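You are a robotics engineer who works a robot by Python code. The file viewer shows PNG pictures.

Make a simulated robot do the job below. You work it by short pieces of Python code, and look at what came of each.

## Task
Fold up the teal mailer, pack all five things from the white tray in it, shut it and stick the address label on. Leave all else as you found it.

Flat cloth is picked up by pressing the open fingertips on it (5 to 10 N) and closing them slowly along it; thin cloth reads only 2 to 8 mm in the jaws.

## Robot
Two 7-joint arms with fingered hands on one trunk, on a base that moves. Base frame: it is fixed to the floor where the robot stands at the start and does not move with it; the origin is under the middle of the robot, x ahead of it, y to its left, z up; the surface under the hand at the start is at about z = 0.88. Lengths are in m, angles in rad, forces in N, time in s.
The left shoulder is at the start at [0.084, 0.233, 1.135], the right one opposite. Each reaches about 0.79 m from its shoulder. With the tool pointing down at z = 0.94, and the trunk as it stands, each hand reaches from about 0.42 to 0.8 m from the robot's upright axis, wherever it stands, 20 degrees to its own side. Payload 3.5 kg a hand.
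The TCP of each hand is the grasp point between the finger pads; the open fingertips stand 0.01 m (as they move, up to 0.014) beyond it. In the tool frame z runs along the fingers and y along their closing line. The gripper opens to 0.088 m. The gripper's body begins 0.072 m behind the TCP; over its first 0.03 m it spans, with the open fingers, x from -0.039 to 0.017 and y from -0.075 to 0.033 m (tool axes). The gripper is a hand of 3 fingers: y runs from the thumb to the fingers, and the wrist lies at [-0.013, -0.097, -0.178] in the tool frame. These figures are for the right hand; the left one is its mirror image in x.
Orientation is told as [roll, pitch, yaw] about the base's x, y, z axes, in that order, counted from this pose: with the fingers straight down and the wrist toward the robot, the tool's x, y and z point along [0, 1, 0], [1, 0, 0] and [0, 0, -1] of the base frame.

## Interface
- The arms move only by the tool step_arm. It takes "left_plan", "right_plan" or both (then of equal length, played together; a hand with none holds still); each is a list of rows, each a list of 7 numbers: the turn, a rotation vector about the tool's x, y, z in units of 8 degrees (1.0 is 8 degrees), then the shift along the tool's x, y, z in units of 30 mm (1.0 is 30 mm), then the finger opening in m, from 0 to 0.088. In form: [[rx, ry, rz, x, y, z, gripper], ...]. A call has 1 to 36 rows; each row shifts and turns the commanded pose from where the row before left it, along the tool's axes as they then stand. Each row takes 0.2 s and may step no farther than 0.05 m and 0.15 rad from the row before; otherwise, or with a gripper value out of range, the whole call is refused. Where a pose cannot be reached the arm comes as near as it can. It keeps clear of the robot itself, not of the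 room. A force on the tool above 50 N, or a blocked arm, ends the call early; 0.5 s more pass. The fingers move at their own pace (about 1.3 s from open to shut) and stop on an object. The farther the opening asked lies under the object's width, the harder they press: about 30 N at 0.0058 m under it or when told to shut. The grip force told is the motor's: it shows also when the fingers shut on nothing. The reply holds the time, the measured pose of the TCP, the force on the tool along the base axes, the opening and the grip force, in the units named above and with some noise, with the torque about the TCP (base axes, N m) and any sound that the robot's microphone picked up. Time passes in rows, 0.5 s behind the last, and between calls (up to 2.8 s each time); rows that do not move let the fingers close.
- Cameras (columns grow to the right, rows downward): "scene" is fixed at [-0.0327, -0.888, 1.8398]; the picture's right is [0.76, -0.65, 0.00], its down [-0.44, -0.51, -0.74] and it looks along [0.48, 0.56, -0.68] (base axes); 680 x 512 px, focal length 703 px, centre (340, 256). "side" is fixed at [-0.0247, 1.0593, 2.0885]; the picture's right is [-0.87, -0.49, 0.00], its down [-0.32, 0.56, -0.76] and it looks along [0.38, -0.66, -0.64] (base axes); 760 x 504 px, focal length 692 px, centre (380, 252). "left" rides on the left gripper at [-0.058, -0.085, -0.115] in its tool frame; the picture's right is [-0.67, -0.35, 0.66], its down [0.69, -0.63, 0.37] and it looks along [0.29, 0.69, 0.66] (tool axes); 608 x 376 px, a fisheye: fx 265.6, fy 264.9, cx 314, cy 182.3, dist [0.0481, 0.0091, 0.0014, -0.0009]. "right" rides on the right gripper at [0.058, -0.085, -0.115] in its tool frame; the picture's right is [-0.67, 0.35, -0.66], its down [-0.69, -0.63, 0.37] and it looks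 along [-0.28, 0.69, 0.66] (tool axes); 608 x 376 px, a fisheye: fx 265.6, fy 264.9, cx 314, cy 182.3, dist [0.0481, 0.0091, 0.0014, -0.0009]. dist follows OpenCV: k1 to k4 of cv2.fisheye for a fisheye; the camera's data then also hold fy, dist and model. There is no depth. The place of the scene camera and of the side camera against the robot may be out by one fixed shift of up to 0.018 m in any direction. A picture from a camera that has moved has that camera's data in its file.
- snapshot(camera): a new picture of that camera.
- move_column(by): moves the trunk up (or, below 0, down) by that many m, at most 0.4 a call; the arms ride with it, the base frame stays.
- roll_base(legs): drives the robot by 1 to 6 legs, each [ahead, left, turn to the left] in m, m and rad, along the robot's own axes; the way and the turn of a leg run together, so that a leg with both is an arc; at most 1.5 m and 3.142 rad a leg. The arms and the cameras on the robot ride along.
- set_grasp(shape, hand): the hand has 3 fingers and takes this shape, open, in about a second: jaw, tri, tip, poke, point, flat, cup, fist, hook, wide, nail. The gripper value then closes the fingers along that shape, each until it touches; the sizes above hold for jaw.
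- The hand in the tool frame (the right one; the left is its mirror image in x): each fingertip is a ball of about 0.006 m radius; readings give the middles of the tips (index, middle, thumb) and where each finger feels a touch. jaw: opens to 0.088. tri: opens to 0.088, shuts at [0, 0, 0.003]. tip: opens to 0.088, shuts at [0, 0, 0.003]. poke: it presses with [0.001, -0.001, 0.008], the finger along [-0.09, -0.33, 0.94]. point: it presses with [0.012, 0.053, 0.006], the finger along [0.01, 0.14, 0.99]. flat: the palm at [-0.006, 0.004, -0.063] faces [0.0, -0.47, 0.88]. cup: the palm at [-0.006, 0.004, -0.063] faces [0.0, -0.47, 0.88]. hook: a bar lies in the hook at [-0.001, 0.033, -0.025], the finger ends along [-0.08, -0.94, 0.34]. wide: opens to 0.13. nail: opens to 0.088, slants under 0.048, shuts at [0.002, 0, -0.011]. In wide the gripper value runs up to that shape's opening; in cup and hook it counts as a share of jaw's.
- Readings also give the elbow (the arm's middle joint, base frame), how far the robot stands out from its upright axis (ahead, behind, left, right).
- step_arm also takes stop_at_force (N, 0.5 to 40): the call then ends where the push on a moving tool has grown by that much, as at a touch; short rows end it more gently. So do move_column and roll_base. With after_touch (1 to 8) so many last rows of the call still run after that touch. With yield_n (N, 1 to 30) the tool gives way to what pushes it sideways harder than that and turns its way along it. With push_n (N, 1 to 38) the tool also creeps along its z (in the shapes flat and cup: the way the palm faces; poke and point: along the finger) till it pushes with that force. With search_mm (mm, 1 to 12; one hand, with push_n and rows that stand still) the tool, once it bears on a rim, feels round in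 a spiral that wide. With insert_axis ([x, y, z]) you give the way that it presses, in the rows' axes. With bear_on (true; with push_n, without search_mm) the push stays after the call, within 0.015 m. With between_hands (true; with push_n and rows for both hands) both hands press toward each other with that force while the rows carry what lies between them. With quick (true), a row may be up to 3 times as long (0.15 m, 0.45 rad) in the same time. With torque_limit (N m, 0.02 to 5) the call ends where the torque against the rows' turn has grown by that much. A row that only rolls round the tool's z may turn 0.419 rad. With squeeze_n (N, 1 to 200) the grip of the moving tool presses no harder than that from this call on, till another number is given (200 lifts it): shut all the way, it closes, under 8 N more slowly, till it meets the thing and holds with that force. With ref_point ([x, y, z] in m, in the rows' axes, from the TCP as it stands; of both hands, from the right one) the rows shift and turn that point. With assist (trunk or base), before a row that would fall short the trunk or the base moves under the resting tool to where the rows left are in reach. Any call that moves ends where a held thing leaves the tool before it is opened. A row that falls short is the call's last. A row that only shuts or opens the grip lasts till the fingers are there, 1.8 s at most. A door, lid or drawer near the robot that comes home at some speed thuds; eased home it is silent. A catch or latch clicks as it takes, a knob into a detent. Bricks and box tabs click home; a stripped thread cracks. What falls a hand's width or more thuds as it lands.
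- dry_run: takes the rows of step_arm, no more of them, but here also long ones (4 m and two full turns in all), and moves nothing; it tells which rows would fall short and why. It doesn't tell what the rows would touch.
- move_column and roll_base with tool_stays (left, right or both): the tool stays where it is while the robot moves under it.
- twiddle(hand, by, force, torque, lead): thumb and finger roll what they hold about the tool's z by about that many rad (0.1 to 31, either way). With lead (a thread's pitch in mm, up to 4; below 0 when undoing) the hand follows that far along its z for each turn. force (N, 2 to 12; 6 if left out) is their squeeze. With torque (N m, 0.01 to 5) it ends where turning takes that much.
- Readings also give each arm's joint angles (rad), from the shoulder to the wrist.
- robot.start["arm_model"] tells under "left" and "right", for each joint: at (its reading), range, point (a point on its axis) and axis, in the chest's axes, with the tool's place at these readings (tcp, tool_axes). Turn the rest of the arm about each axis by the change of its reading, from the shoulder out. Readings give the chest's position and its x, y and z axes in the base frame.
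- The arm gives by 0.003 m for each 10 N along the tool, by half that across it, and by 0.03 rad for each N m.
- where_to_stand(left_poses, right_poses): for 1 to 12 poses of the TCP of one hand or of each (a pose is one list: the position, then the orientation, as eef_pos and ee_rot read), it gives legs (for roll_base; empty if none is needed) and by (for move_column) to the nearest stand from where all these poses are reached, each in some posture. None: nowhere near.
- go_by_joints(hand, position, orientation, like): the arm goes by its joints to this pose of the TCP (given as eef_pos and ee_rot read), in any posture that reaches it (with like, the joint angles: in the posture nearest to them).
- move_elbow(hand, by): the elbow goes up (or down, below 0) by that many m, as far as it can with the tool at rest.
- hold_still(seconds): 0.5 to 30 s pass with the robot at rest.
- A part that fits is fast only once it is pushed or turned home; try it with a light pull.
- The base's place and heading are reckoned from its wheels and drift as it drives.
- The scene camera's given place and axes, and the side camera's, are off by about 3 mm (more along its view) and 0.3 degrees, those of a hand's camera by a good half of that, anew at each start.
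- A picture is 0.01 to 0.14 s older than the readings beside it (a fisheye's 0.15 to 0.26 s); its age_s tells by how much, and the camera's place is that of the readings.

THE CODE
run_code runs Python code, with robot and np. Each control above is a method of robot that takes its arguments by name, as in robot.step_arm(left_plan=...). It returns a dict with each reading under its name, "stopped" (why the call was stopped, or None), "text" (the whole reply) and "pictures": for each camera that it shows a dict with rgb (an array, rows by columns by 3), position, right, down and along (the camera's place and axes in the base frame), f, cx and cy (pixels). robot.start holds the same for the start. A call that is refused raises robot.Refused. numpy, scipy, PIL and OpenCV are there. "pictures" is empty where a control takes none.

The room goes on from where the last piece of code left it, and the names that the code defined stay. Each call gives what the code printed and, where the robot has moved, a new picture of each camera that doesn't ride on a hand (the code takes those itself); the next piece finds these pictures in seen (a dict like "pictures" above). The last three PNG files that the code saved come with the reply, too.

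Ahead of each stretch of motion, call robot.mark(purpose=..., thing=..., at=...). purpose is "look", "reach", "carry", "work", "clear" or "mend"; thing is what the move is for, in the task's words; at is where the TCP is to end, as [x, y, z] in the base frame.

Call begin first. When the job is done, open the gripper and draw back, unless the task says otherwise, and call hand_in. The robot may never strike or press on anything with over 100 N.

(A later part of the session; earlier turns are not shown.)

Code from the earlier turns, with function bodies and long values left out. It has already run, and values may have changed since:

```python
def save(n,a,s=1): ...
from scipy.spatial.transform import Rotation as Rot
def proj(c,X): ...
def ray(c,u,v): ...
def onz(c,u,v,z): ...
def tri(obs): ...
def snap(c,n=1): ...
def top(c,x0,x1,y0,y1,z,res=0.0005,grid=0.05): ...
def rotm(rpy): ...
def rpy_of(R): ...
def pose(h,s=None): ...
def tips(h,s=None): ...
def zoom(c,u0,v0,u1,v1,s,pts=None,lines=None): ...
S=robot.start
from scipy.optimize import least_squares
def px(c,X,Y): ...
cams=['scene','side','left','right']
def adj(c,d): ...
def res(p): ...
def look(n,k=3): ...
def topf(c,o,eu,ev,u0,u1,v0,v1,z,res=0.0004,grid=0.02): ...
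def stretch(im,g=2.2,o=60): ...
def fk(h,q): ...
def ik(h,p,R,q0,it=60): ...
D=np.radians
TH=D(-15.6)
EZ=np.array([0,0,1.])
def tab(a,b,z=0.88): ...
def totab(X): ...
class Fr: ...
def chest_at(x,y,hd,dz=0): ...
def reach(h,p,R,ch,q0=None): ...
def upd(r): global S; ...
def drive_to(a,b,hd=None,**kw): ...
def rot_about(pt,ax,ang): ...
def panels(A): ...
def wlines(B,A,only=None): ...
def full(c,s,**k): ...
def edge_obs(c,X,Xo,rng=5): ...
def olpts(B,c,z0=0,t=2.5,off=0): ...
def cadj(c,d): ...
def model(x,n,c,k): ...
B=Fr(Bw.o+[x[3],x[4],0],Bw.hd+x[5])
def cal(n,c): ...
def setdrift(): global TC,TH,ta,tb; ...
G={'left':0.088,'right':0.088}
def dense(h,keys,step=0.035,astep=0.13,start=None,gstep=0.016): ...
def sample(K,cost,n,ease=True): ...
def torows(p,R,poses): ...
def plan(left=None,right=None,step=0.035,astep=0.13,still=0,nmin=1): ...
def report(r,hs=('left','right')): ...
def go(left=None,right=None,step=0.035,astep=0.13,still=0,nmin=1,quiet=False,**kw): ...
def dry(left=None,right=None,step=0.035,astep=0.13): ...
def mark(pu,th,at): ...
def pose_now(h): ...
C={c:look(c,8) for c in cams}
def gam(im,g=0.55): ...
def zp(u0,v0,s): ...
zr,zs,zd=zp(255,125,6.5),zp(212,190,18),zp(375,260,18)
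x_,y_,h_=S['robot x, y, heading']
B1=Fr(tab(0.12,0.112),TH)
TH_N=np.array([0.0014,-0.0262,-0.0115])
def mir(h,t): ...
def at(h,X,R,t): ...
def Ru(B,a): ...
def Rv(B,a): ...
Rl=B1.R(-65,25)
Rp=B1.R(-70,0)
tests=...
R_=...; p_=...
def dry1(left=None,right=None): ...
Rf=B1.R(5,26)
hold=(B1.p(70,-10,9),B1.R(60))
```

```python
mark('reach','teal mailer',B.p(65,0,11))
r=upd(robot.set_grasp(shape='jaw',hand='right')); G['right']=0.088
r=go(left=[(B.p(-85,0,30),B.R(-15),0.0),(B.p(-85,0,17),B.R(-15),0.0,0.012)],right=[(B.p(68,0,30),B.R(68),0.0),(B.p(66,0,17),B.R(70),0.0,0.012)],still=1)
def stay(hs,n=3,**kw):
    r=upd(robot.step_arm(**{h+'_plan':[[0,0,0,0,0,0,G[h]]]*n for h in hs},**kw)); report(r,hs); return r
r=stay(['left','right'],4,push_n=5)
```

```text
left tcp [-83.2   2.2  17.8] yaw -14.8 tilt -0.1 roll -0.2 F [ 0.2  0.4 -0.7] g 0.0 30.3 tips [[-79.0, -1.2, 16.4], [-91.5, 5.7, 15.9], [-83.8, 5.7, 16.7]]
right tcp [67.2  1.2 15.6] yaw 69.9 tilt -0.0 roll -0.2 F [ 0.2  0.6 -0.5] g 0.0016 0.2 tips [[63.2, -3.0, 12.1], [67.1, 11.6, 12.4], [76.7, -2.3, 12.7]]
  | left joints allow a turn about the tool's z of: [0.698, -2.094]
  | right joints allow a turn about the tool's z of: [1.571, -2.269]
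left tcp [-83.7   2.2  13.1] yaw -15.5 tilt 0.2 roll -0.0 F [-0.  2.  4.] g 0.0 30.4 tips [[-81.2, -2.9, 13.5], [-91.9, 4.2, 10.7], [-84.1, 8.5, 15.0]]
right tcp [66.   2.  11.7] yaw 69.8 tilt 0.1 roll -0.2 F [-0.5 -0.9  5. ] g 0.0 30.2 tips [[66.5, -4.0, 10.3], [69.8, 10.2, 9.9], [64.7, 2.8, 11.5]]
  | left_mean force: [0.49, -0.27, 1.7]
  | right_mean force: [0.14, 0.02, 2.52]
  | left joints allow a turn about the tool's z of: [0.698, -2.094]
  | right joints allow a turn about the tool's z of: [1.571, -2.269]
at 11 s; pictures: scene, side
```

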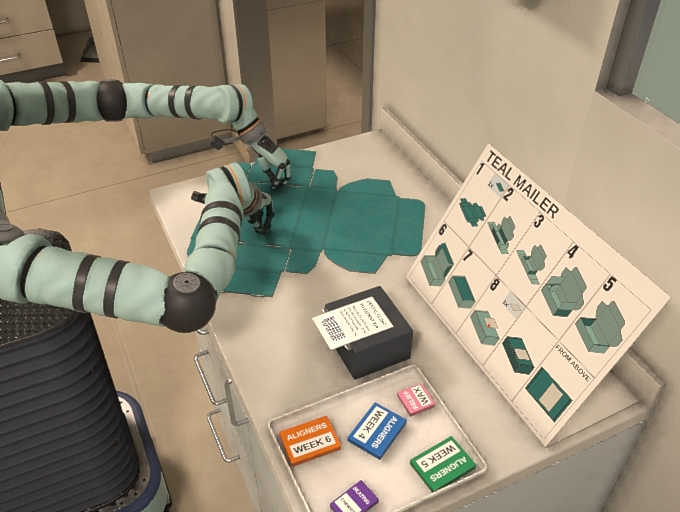

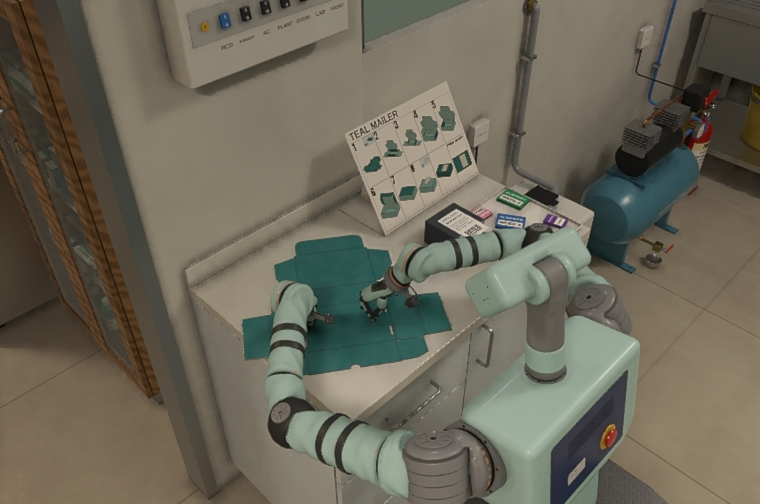

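```python
def drag_keys(h,Ba,Bb,extra=0,n=8):
    p,R=pose(h); loc=Ba.inv(p); ks=[]
    for s in np.linspace(0,1,n+1)[1:]:
        Bs=Fr(Ba.o+(Bb.o-Ba.o)*s,Ba.hd+(Bb.hd-Ba.hd)*s)
        ks.append((Bs.p(*loc),Rot.from_euler('z',Bs.hd-Ba.hd+D(extra)*s).as_matrix()@R,None))
    return ks
kl,kr=drag_keys('left',B,B1),drag_keys('right',B,B1,12)
mark('carry','teal mailer',kr[-1][0])
r=go(left=kl,right=kr,step=0.014,astep=0.07,push_n=5,quiet=True)
B=B1; report(r)
C={c:look(c,3) for c in cams}
save('a.png',full(C['left'],2.5,lines=wlines(B,{})))
save('b.png',full(C['right'],2.5,lines=wlines(B,{})))
save('c.png',zoom(C['scene'],90,80,400,310,4.5,None,wlines(B,{})))
```

```text
left tcp [-82.4   0.8  10.8] yaw -15.5 tilt 0.5 roll -0.1 F [1.7 3.1 6.9] g 0.0 30.0 tips [[-78.9, -5.8, 10.8], [-91.1, 1.8, 8.5], [-82.7, 7.1, 12.7]]
right tcp [67.4  0.9 11. ] yaw 82.0 tilt 0.3 roll -0.1 F [-0.3  0.9  4. ] g 0.0 30.5 tips [[69.2, -4.8, 9.6], [69.4, 9.7, 9.2], [65.9, 1.4, 10.8]]
  | left joints allow a turn about the tool's z of: [2.618, -0.873]
  | right joints allow a turn about the tool's z of: [2.618, -1.571]
at 17 s; pictures: scene, side, a.png, b.png, c.png
```

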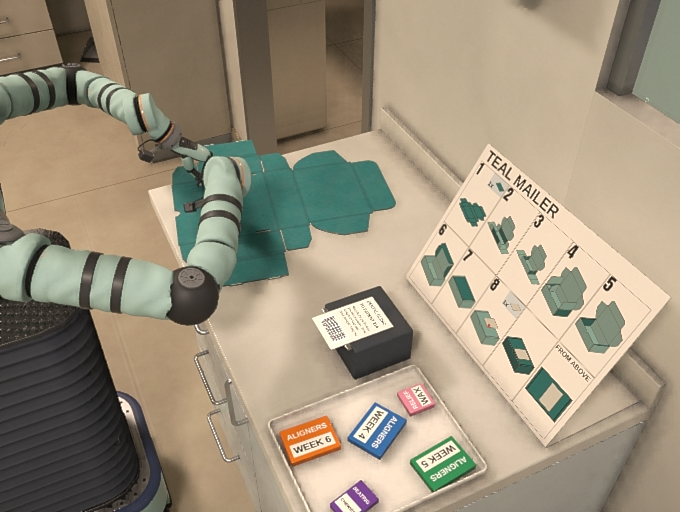

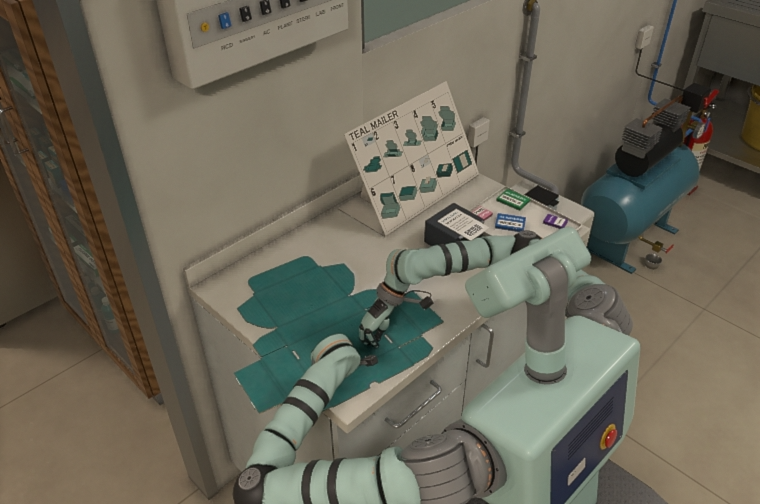

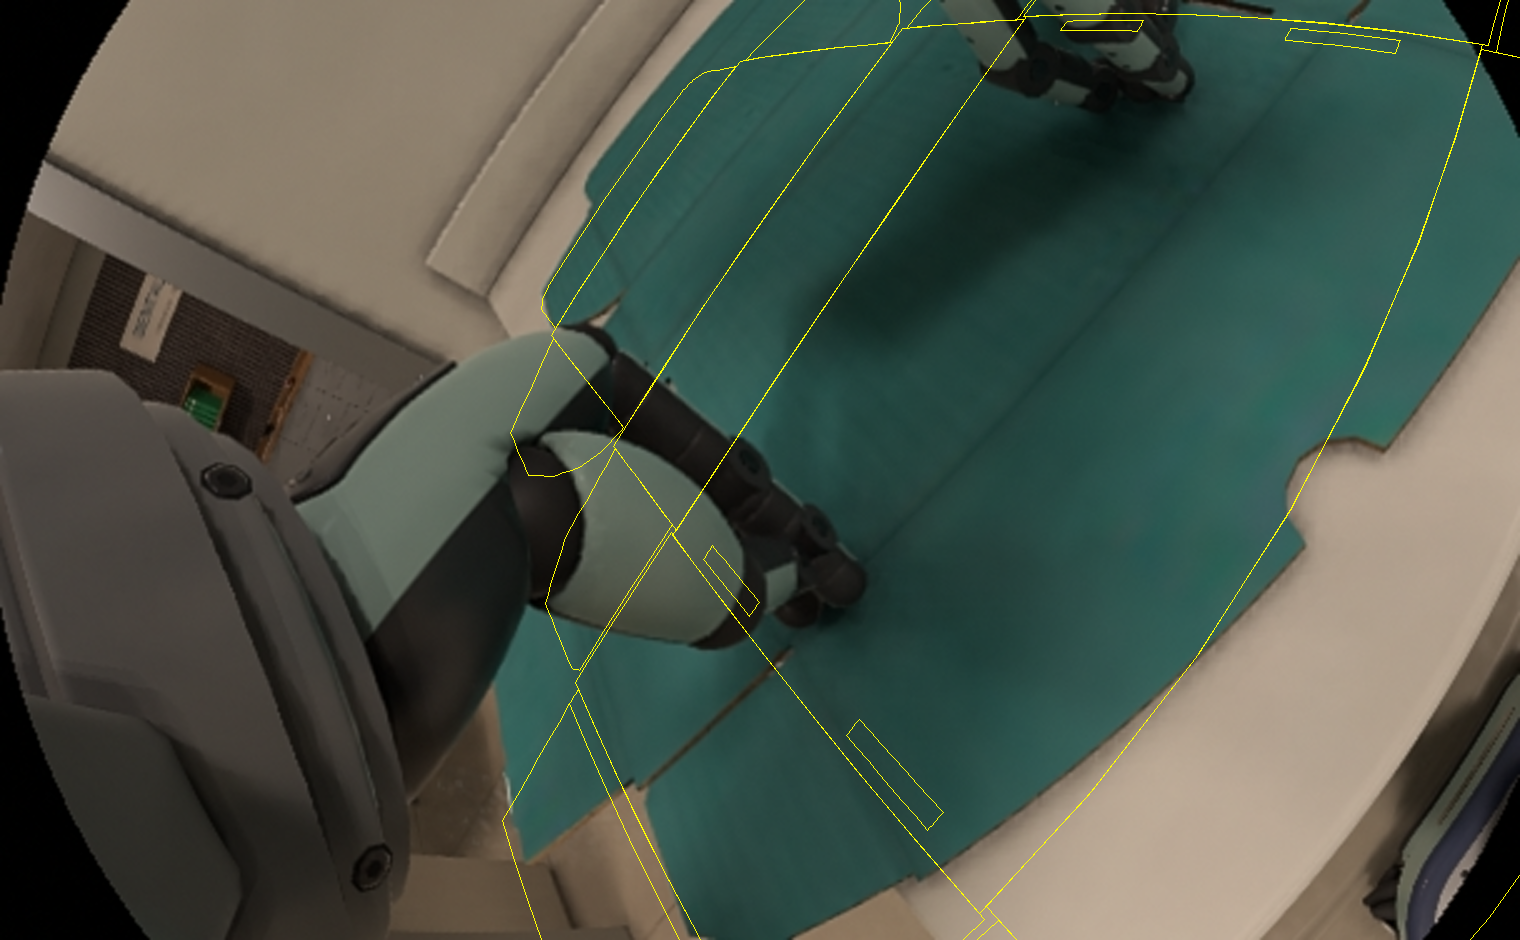

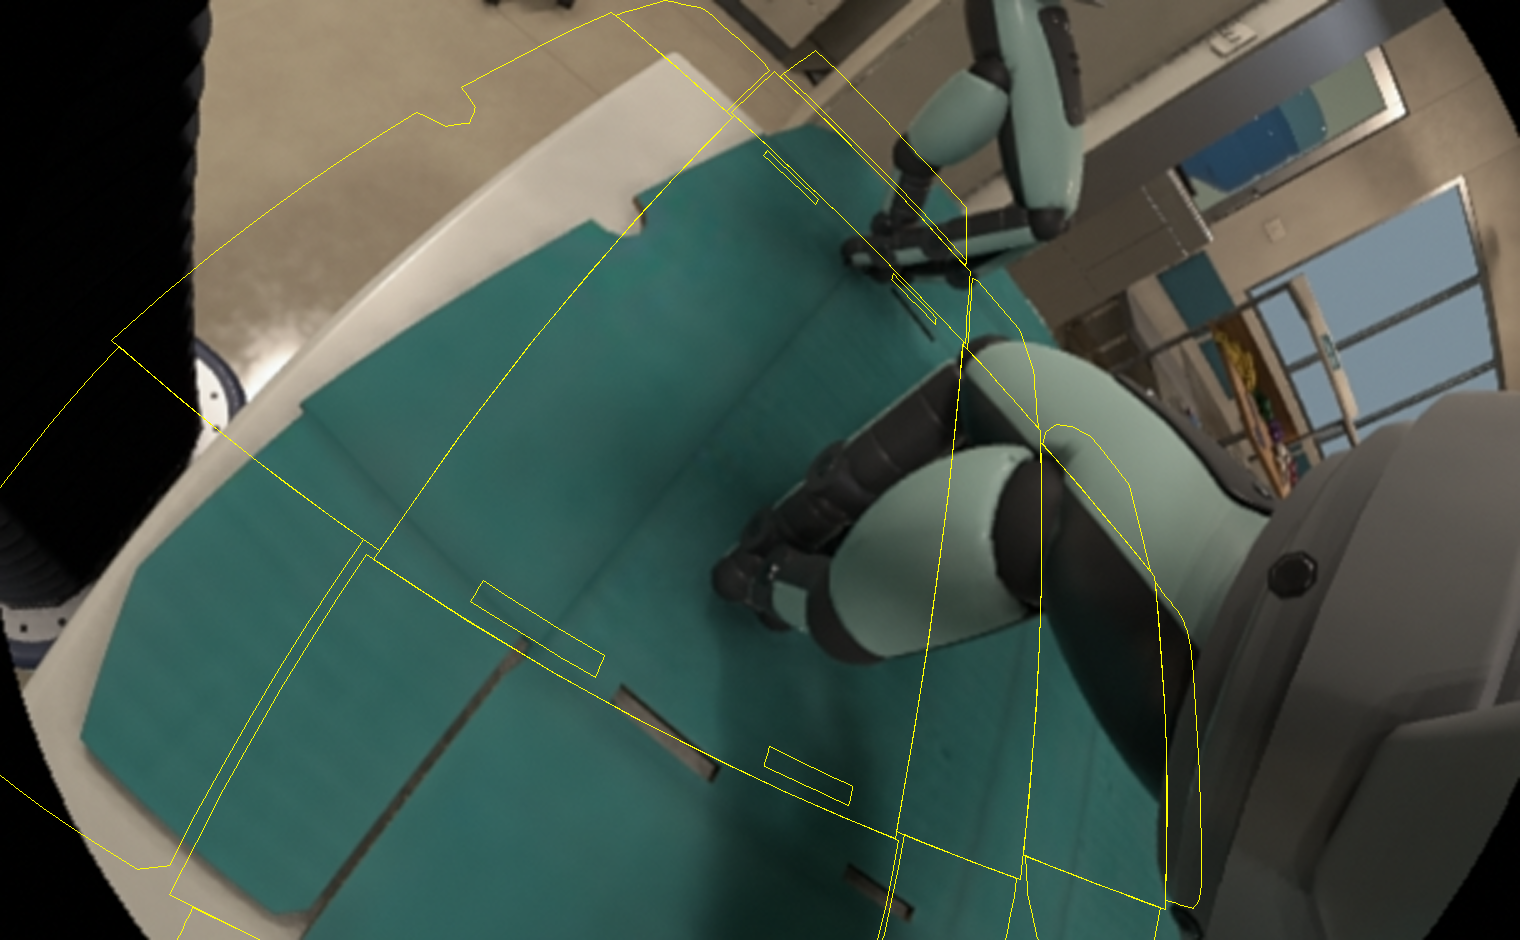

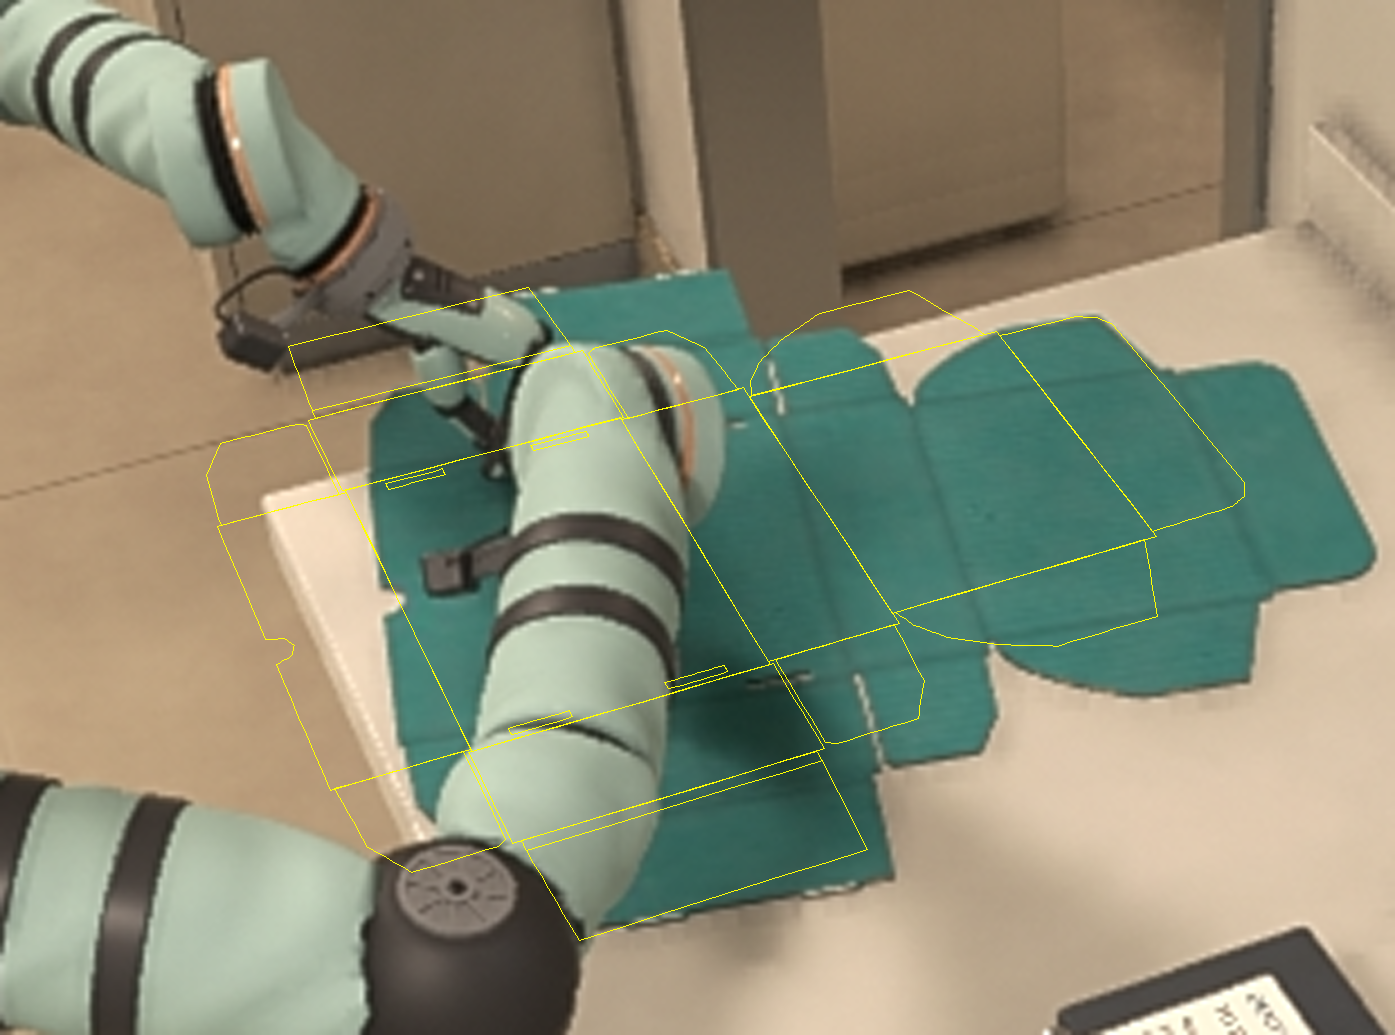

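```python
ZT=0.882   # table top as felt and fitted
def fit_pts(pairs):
    A=np.array([a for a,_ in pairs])/1000.; X=np.array([b[:2] for _,b in pairs])
    f=lambda x:np.concatenate([Fr([x[0],x[1],0.88],x[2]).p(a[0]*1000,a[1]*1000,0)[:2]-q for a,q in zip(A,X)])
    s=least_squares(f,[*X.mean(0),TH]); return Fr([s.x[0],s.x[1],0.88],s.x[2]),np.abs(s.fun).max()
def fit_flat(Bg,cs,sel=None):
    x=np.array([Bg.o[0],Bg.o[1],Bg.hd]); mk=lambda x:Fr([x[0],x[1],0.88],x[2])
    for rng in [6,4,3]:
        obs=[edge_obs(c,*olpts(mk(x),c,3.6,1,-1),rng) for c in cs]
        if sel is not None: obs=[o[sel[o[:,0].astype(int)]] for o in obs]
        def f(x): return np.concatenate([((proj(c,olpts(mk(x),c,3.6,1,-1)[0][o[:,0].astype(int)])-o[:,1:3])*o[:,3:5]).sum(1) for c,o in zip(cs,obs)])
        s=least_squares(f,x,loss='soft_l1',f_scale=0.5,x_scale=[1,1,5]); x=s.x
    print('fit',[len(o) for o in obs],np.sqrt(np.mean(s.fun**2)).round(2),totab(mk(x).o),np.degrees(x[2]-TH).round(2))
    return mk(x)
z_=zp(90,80,4.5)
Bg,e=fit_pts([(a,onz(C['scene'],*z_(*b),0.884)) for a,b in [((0,-125),(403,600)),((-101,138),(912,403)),((101,138),(990,648)),((243.5,65.5),(893,878)),((-243.5,65.5),(728,270))]]); print(e)
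B=fit_flat(Bg,[C['scene'],C['side']]); fit_flat(B,[C['left'],C['right']]); report(S)
save('a.png',zoom(C['side'],200,230,470,440,5,None,wlines(B,{})))
save('b.png',gam(zoom(C['right'],270,60,450,280,5)))
```

```text
0.0013088073037181291
fit [166, 169] 0.22 [0.1353 0.1657 0.88  ] -11.6
fit [79, 44] 0.67 [0.1357 0.1659 0.88  ] -11.61
left tcp [-85.  -71.5  10.8] yaw -3.9 tilt 0.5 roll -0.1 F [1.  3.4 6.9] g 0.0 30.0 tips [[-80.3, -77.2, 10.8], [-93.8, -72.3, 8.5], [-86.6, -65.4, 12.7]]
right tcp [ 61.7 -41.3  11. ] yaw 93.6 tilt 0.3 roll -0.1 F [-0.4  0.8  4. ] g 0.0 30.5 tips [[64.6, -46.5, 9.6], [61.9, -32.3, 9.2], [60.2, -41.1, 10.8]]
  | left joints allow a turn about the tool's z of: [2.618, -0.873]
  | right joints allow a turn about the tool's z of: [2.618, -1.571]
at 17 s; pictures: a.png, b.png
```

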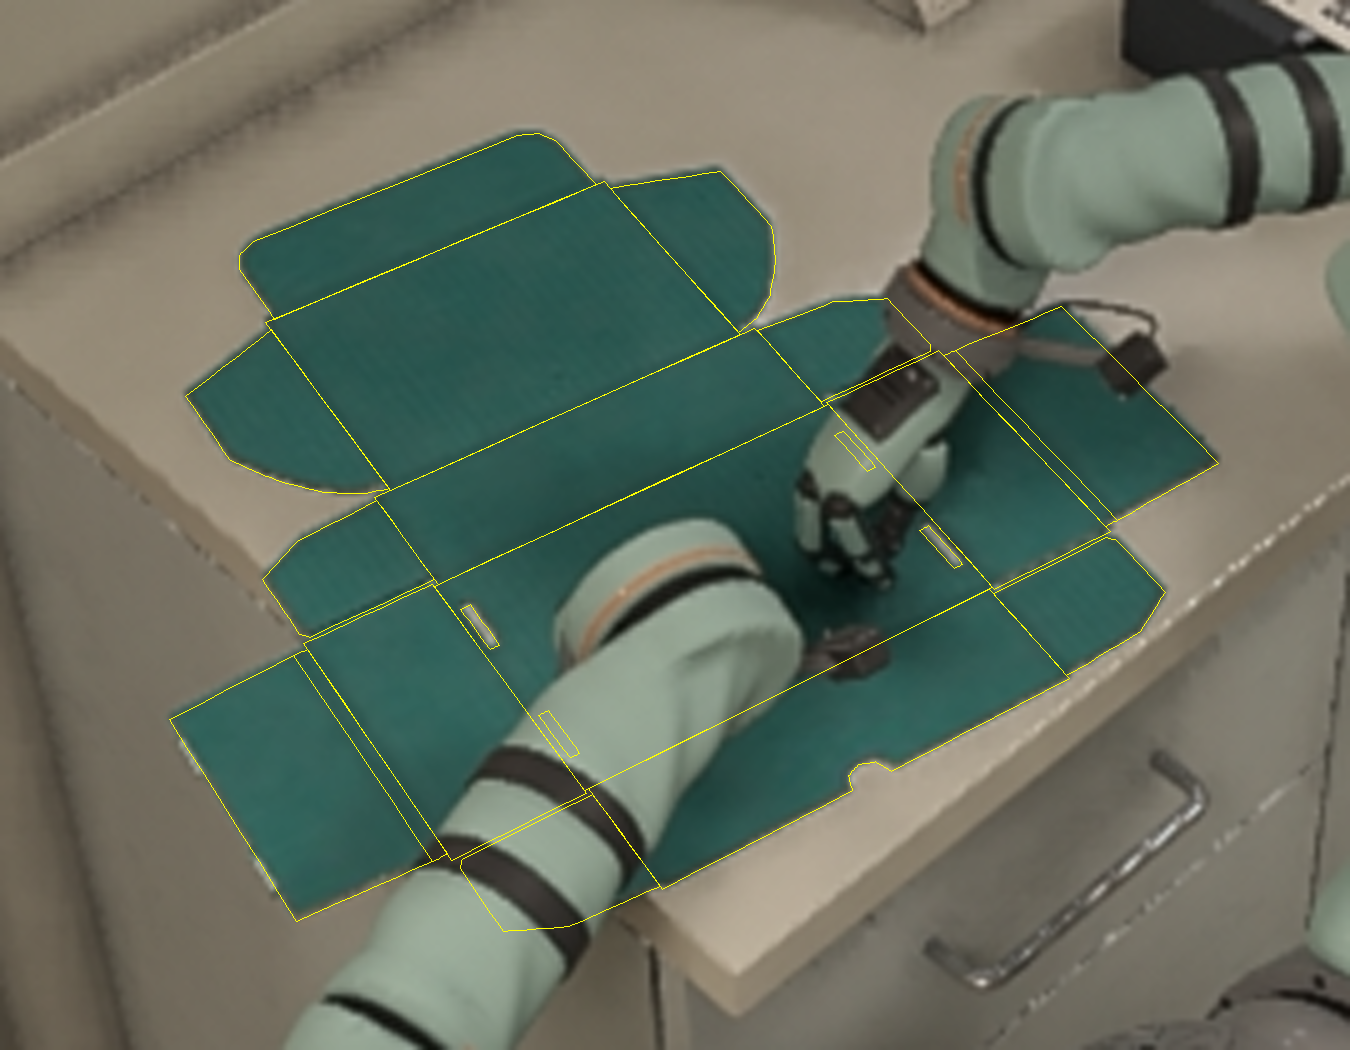

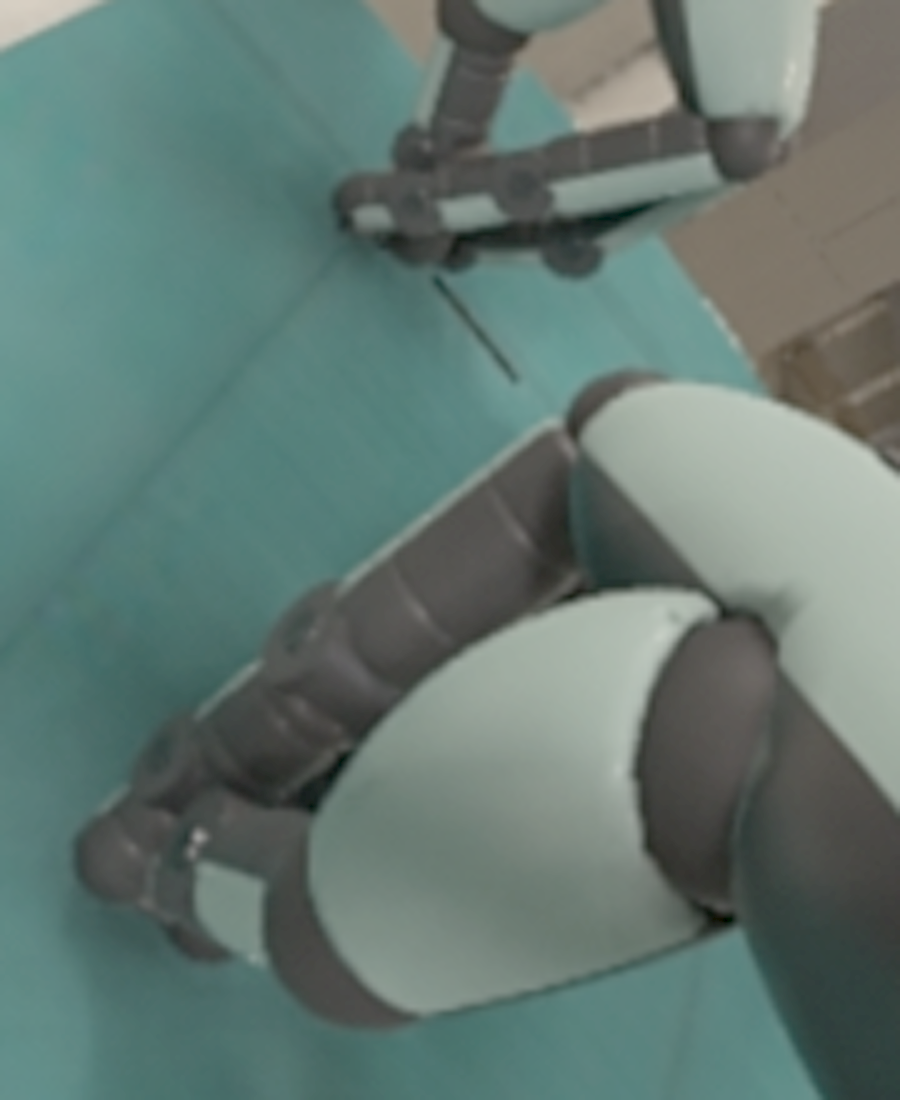

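```python
mark('mend','teal mailer',B.p(65,0,14))
r=go(left=[(B.p(-84,-65,22),B.R(-6),0.01,0.015),(B.p(-80,-10,22),B.R(-10),0.03),(B.p(-80,-10,18),B.R(-10),0.03)],right=[(B.p(62,-36,22),B.R(92),0.01,0.015),(B.p(65,0,22),B.R(85),0.025),(B.p(65,0,18),B.R(85),0.025)],gstep=None) if False else go(left=[(B.p(-84,-65,22),B.R(-6),0.01,0.015),(B.p(-80,-10,22),B.R(-10),0.03),(B.p(-80,-10,19),B.R(-10),0.03)],right=[(B.p(62,-36,22),B.R(92),0.01,0.015),(B.p(65,0,22),B.R(85),0.025),(B.p(65,0,19),B.R(85),0.025)],still=1)
r=stay(['left','right'],4,push_n=5); print(r['text'])
C={c:look(c,3) for c in cams}
save('a.png',gam(zoom(C['left'],230,0,560,300,4)))
save('b.png',gam(zoom(C['right'],230,60,450,300,4)))
```

```text
left tcp [-83.2  -9.7  16. ] yaw -9.4 tilt -0.5 roll 0.1 F [ 0.2  0.2 -0.8] g 0.0277 0.1 tips [[-74.2, 10.2, 12.9], [-88.8, 11.4, 11.9], [-87.2, -31.1, 13.0]]
right tcp [64.3 -0.5 17.8] yaw 85.3 tilt -0.0 roll 0.3 F [ 0.9 -0.4  0.5] g 0.0241 0.1 tips [[45.5, -3.6, 13.8], [45.8, 10.0, 14.0], [82.9, -2.7, 16.3]]
  | left joints allow a turn about the tool's z of: [2.443, -1.222]
  | right joints allow a turn about the tool's z of: [2.618, -1.571]
left tcp [-82.4  -9.   12.9] yaw -9.5 tilt -0.3 roll 0.0 F [ 0.  -0.2  5.5] g 0.0295 0.0 tips [[-73.4, 10.8, 9.9], [-87.3, 13.8, 10.1], [-86.4, -30.4, 9.8]]
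right tcp [64.1 -1.9 14.3] yaw 85.2 tilt 0.2 roll 0.2 F [-0.9  1.1  5. ] g 0.0245 0.1 tips [[45.3, -4.9, 10.4], [46.7, 8.3, 11.8], [82.7, -4.1, 12.7]]
  | left_mean force: [0.16, -0.23, 3.16]
  | left_touch: [[-0.0078, 0.0219, 0.0102], [0.0072, 0.0186, 0.0094], [-0.0034, -0.0255, 0.0102]]
  | right_mean force: [0.47, 0.11, 1.36]
  | right_touch: [[0.0077, 0.0196, 0.0101], [-0.008, 0.0168, 0.01], [0.0033, -0.0217, 0.0105]]
  | left joints allow a turn about the tool's z of: [2.443, -1.222]
  | right joints allow a turn about the tool's z of: [2.618, -1.745]
time_s: 20.0
left_eef_pos: [0.6234, 0.2403, 0.8929]
left_ee_rot: [0.0, 0.005, -0.652]
left_ft_force: [-0.2, 0.1, 5.5]
left_mean force: [0.16, -0.23, 3.16]
left_torque: [-0.02, 0.0, 0.0]
left_grip_width: 0.0295
left_gripper_force: 0.0
left_shape: jaw
left_fingertips: [[-0.0056, 0.0211, 0.0029], [0.0086, 0.0217, 0.0027], [0.0004, -0.0217, 0.0032]]
left_touch: [[-0.0078, 0.0219, 0.0102], [0.0072, 0.0186, 0.0094], [-0.0034, -0.0255, 0.0102]]
left_joint angles: [1.148, 0.841, -0.885, 1.852, 1.283, -1.52, 1.227]
left_elbow: [0.4784, 0.5845, 1.0346]
right_eef_pos: [0.5612, 0.1074, 0.8943]
right_ee_rot: [0.004, -0.003, 1.0]
right_ft_force: [1.4, 0.3, 5.0]
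right_mean force: [0.47, 0.11, 1.36]
right_torque: [0.05, -0.05, 0.01]
right_grip_width: 0.0245
right_gripper_force: 0.1
right_shape: jaw
right_fingertips: [[0.0046, 0.0185, 0.004], [-0.0087, 0.0182, 0.0025], [0.0006, -0.0187, 0.0015]]
right_touch: [[0.0077, 0.0196, 0.0101], [-0.008, 0.0168, 0.01], [0.0033, -0.0217, 0.0105]]
right_joint angles: [1.3, 0.798, -1.026, 1.621, 1.845, -1.187, 0.038]
right_elbow: [0.2899, -0.1575, 1.0608]
left joints allow a turn about the tool's z of: [2.443, -1.222]
right joints allow a turn about the tool's z of: [2.618, -1.745]
trunk travel left (down, up): [-0.2, 0.255]
robot x, y, heading: [0.0612, 0.2955, -0.282]
stands out: [0.609, 0.232, 0.465, 0.44]
chest position: [0.0853, 0.2871, 1.122]
chest axes: [[0.9468, -0.2708, -0.1736], [0.275, 0.9614, 0.0], [0.1669, -0.0477, 0.9848]]
at 20 s; pictures: scene, side, a.png, b.png
```

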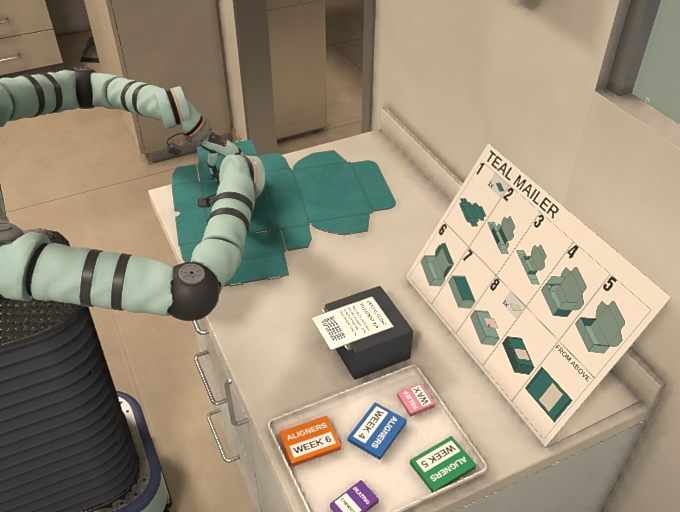

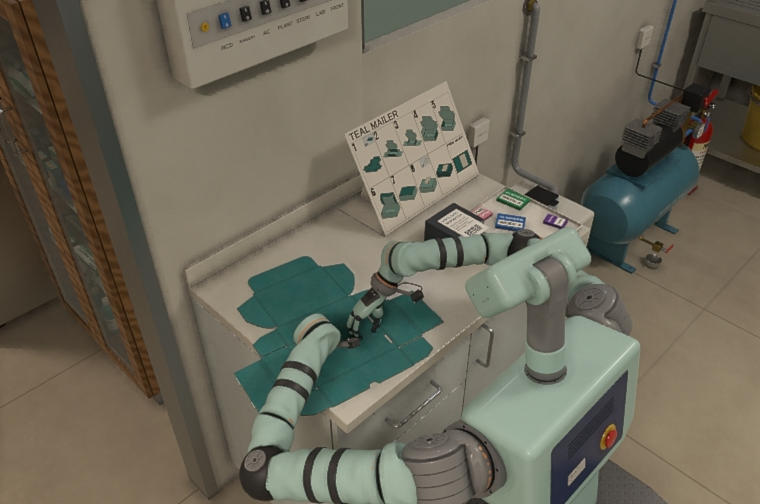

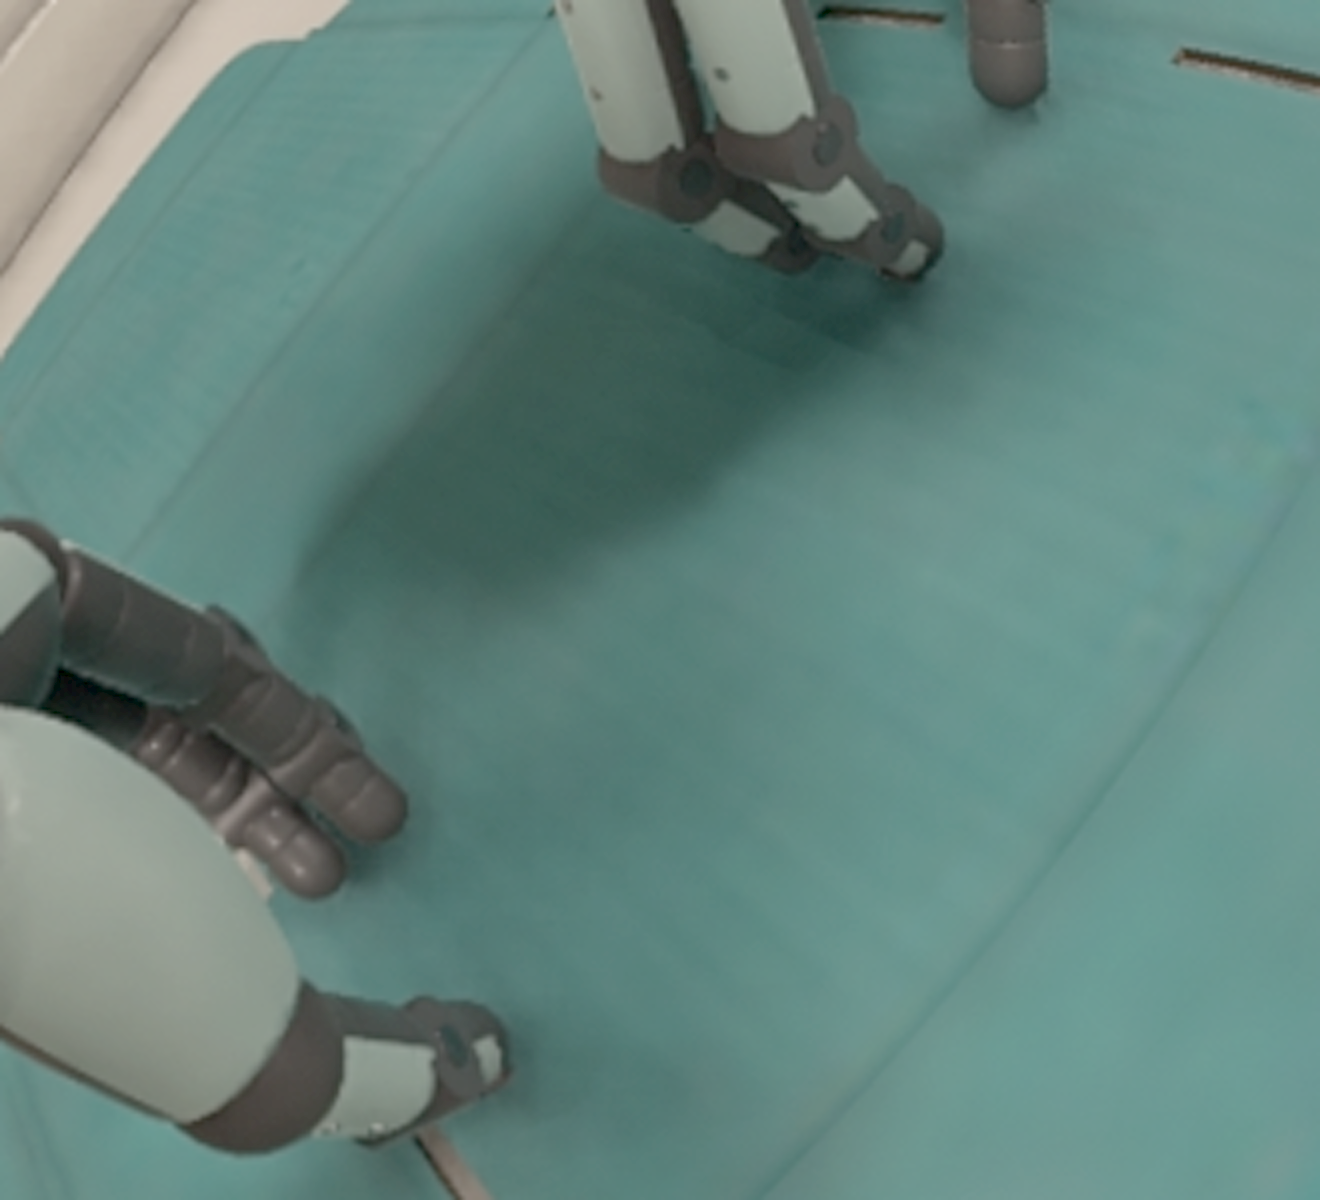

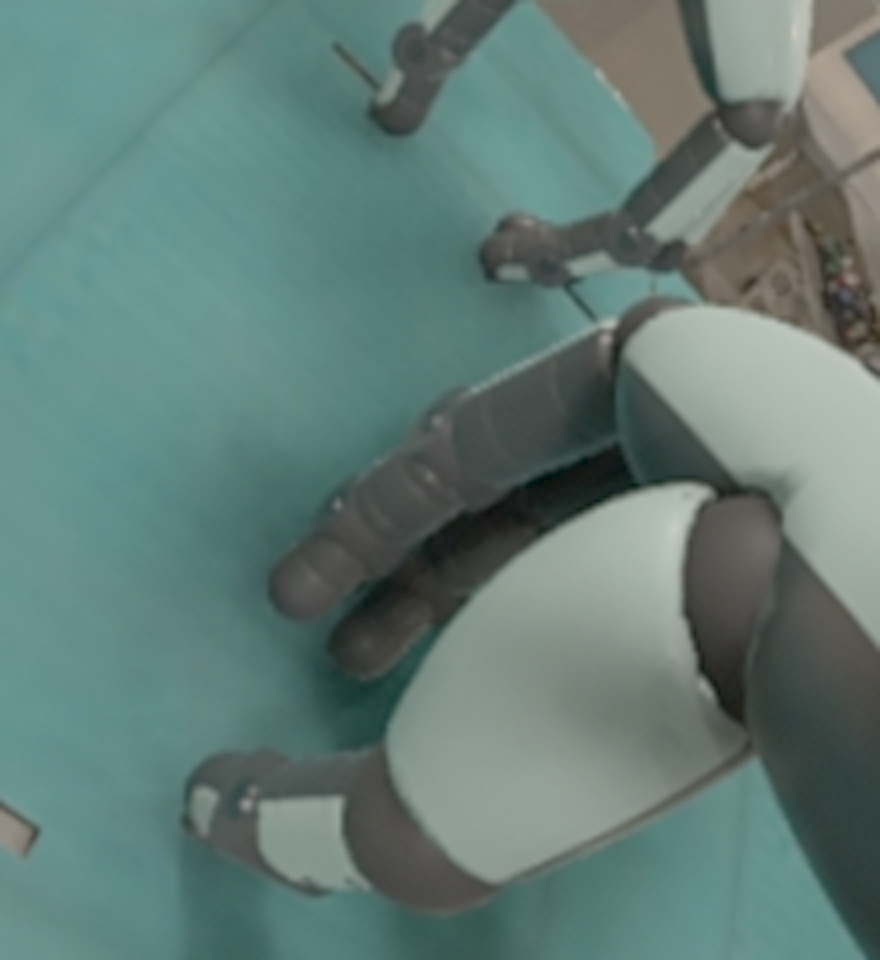

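```python
kl,kr=drag_keys('left',B,B1),drag_keys('right',B,B1,0)
mark('carry','teal mailer',kr[-1][0])
r=go(left=kl,right=kr,step=0.008,astep=0.04,push_n=7,quiet=True)
Bp=B; B=B1; report(r)
C={c:look(c,3) for c in cams}
save('a.png',zoom(C['side'],200,230,470,440,5,None,wlines(B,{})))
save('c.png',zoom(C['scene'],90,80,400,310,4.5,None,wlines(B,{})))
```

```text
left tcp [-82.1  -9.   12. ] yaw -9.7 tilt -0.3 roll 0.2 F [-0.4 -0.8  5.8] g 0.0317 11.9 tips [[-73.8, 9.4, 9.0], [-88.1, 12.5, 9.1], [-86.0, -30.5, 10.0]]
right tcp [64.1  0.2 13.1] yaw 84.9 tilt -0.2 roll 0.3 F [2.1 3.4 7.4] g 0.0246 0.0 tips [[46.1, -3.2, 9.8], [46.8, 10.1, 10.5], [83.8, -1.7, 10.2]]
  | left_touch: [-, [0.0056, 0.0188, 0.0091], [-0.003, -0.024, 0.01]]
  | right_touch: [[0.008, 0.0188, 0.0098], [-0.007, 0.0174, 0.0097], [0.0039, -0.023, 0.0103]]
  | left joints allow a turn about the tool's z of: [2.618, -0.698]
  | right joints allow a turn about the tool's z of: [2.094, -1.571]
at 23 s; pictures: scene, side, a.png, c.png
```

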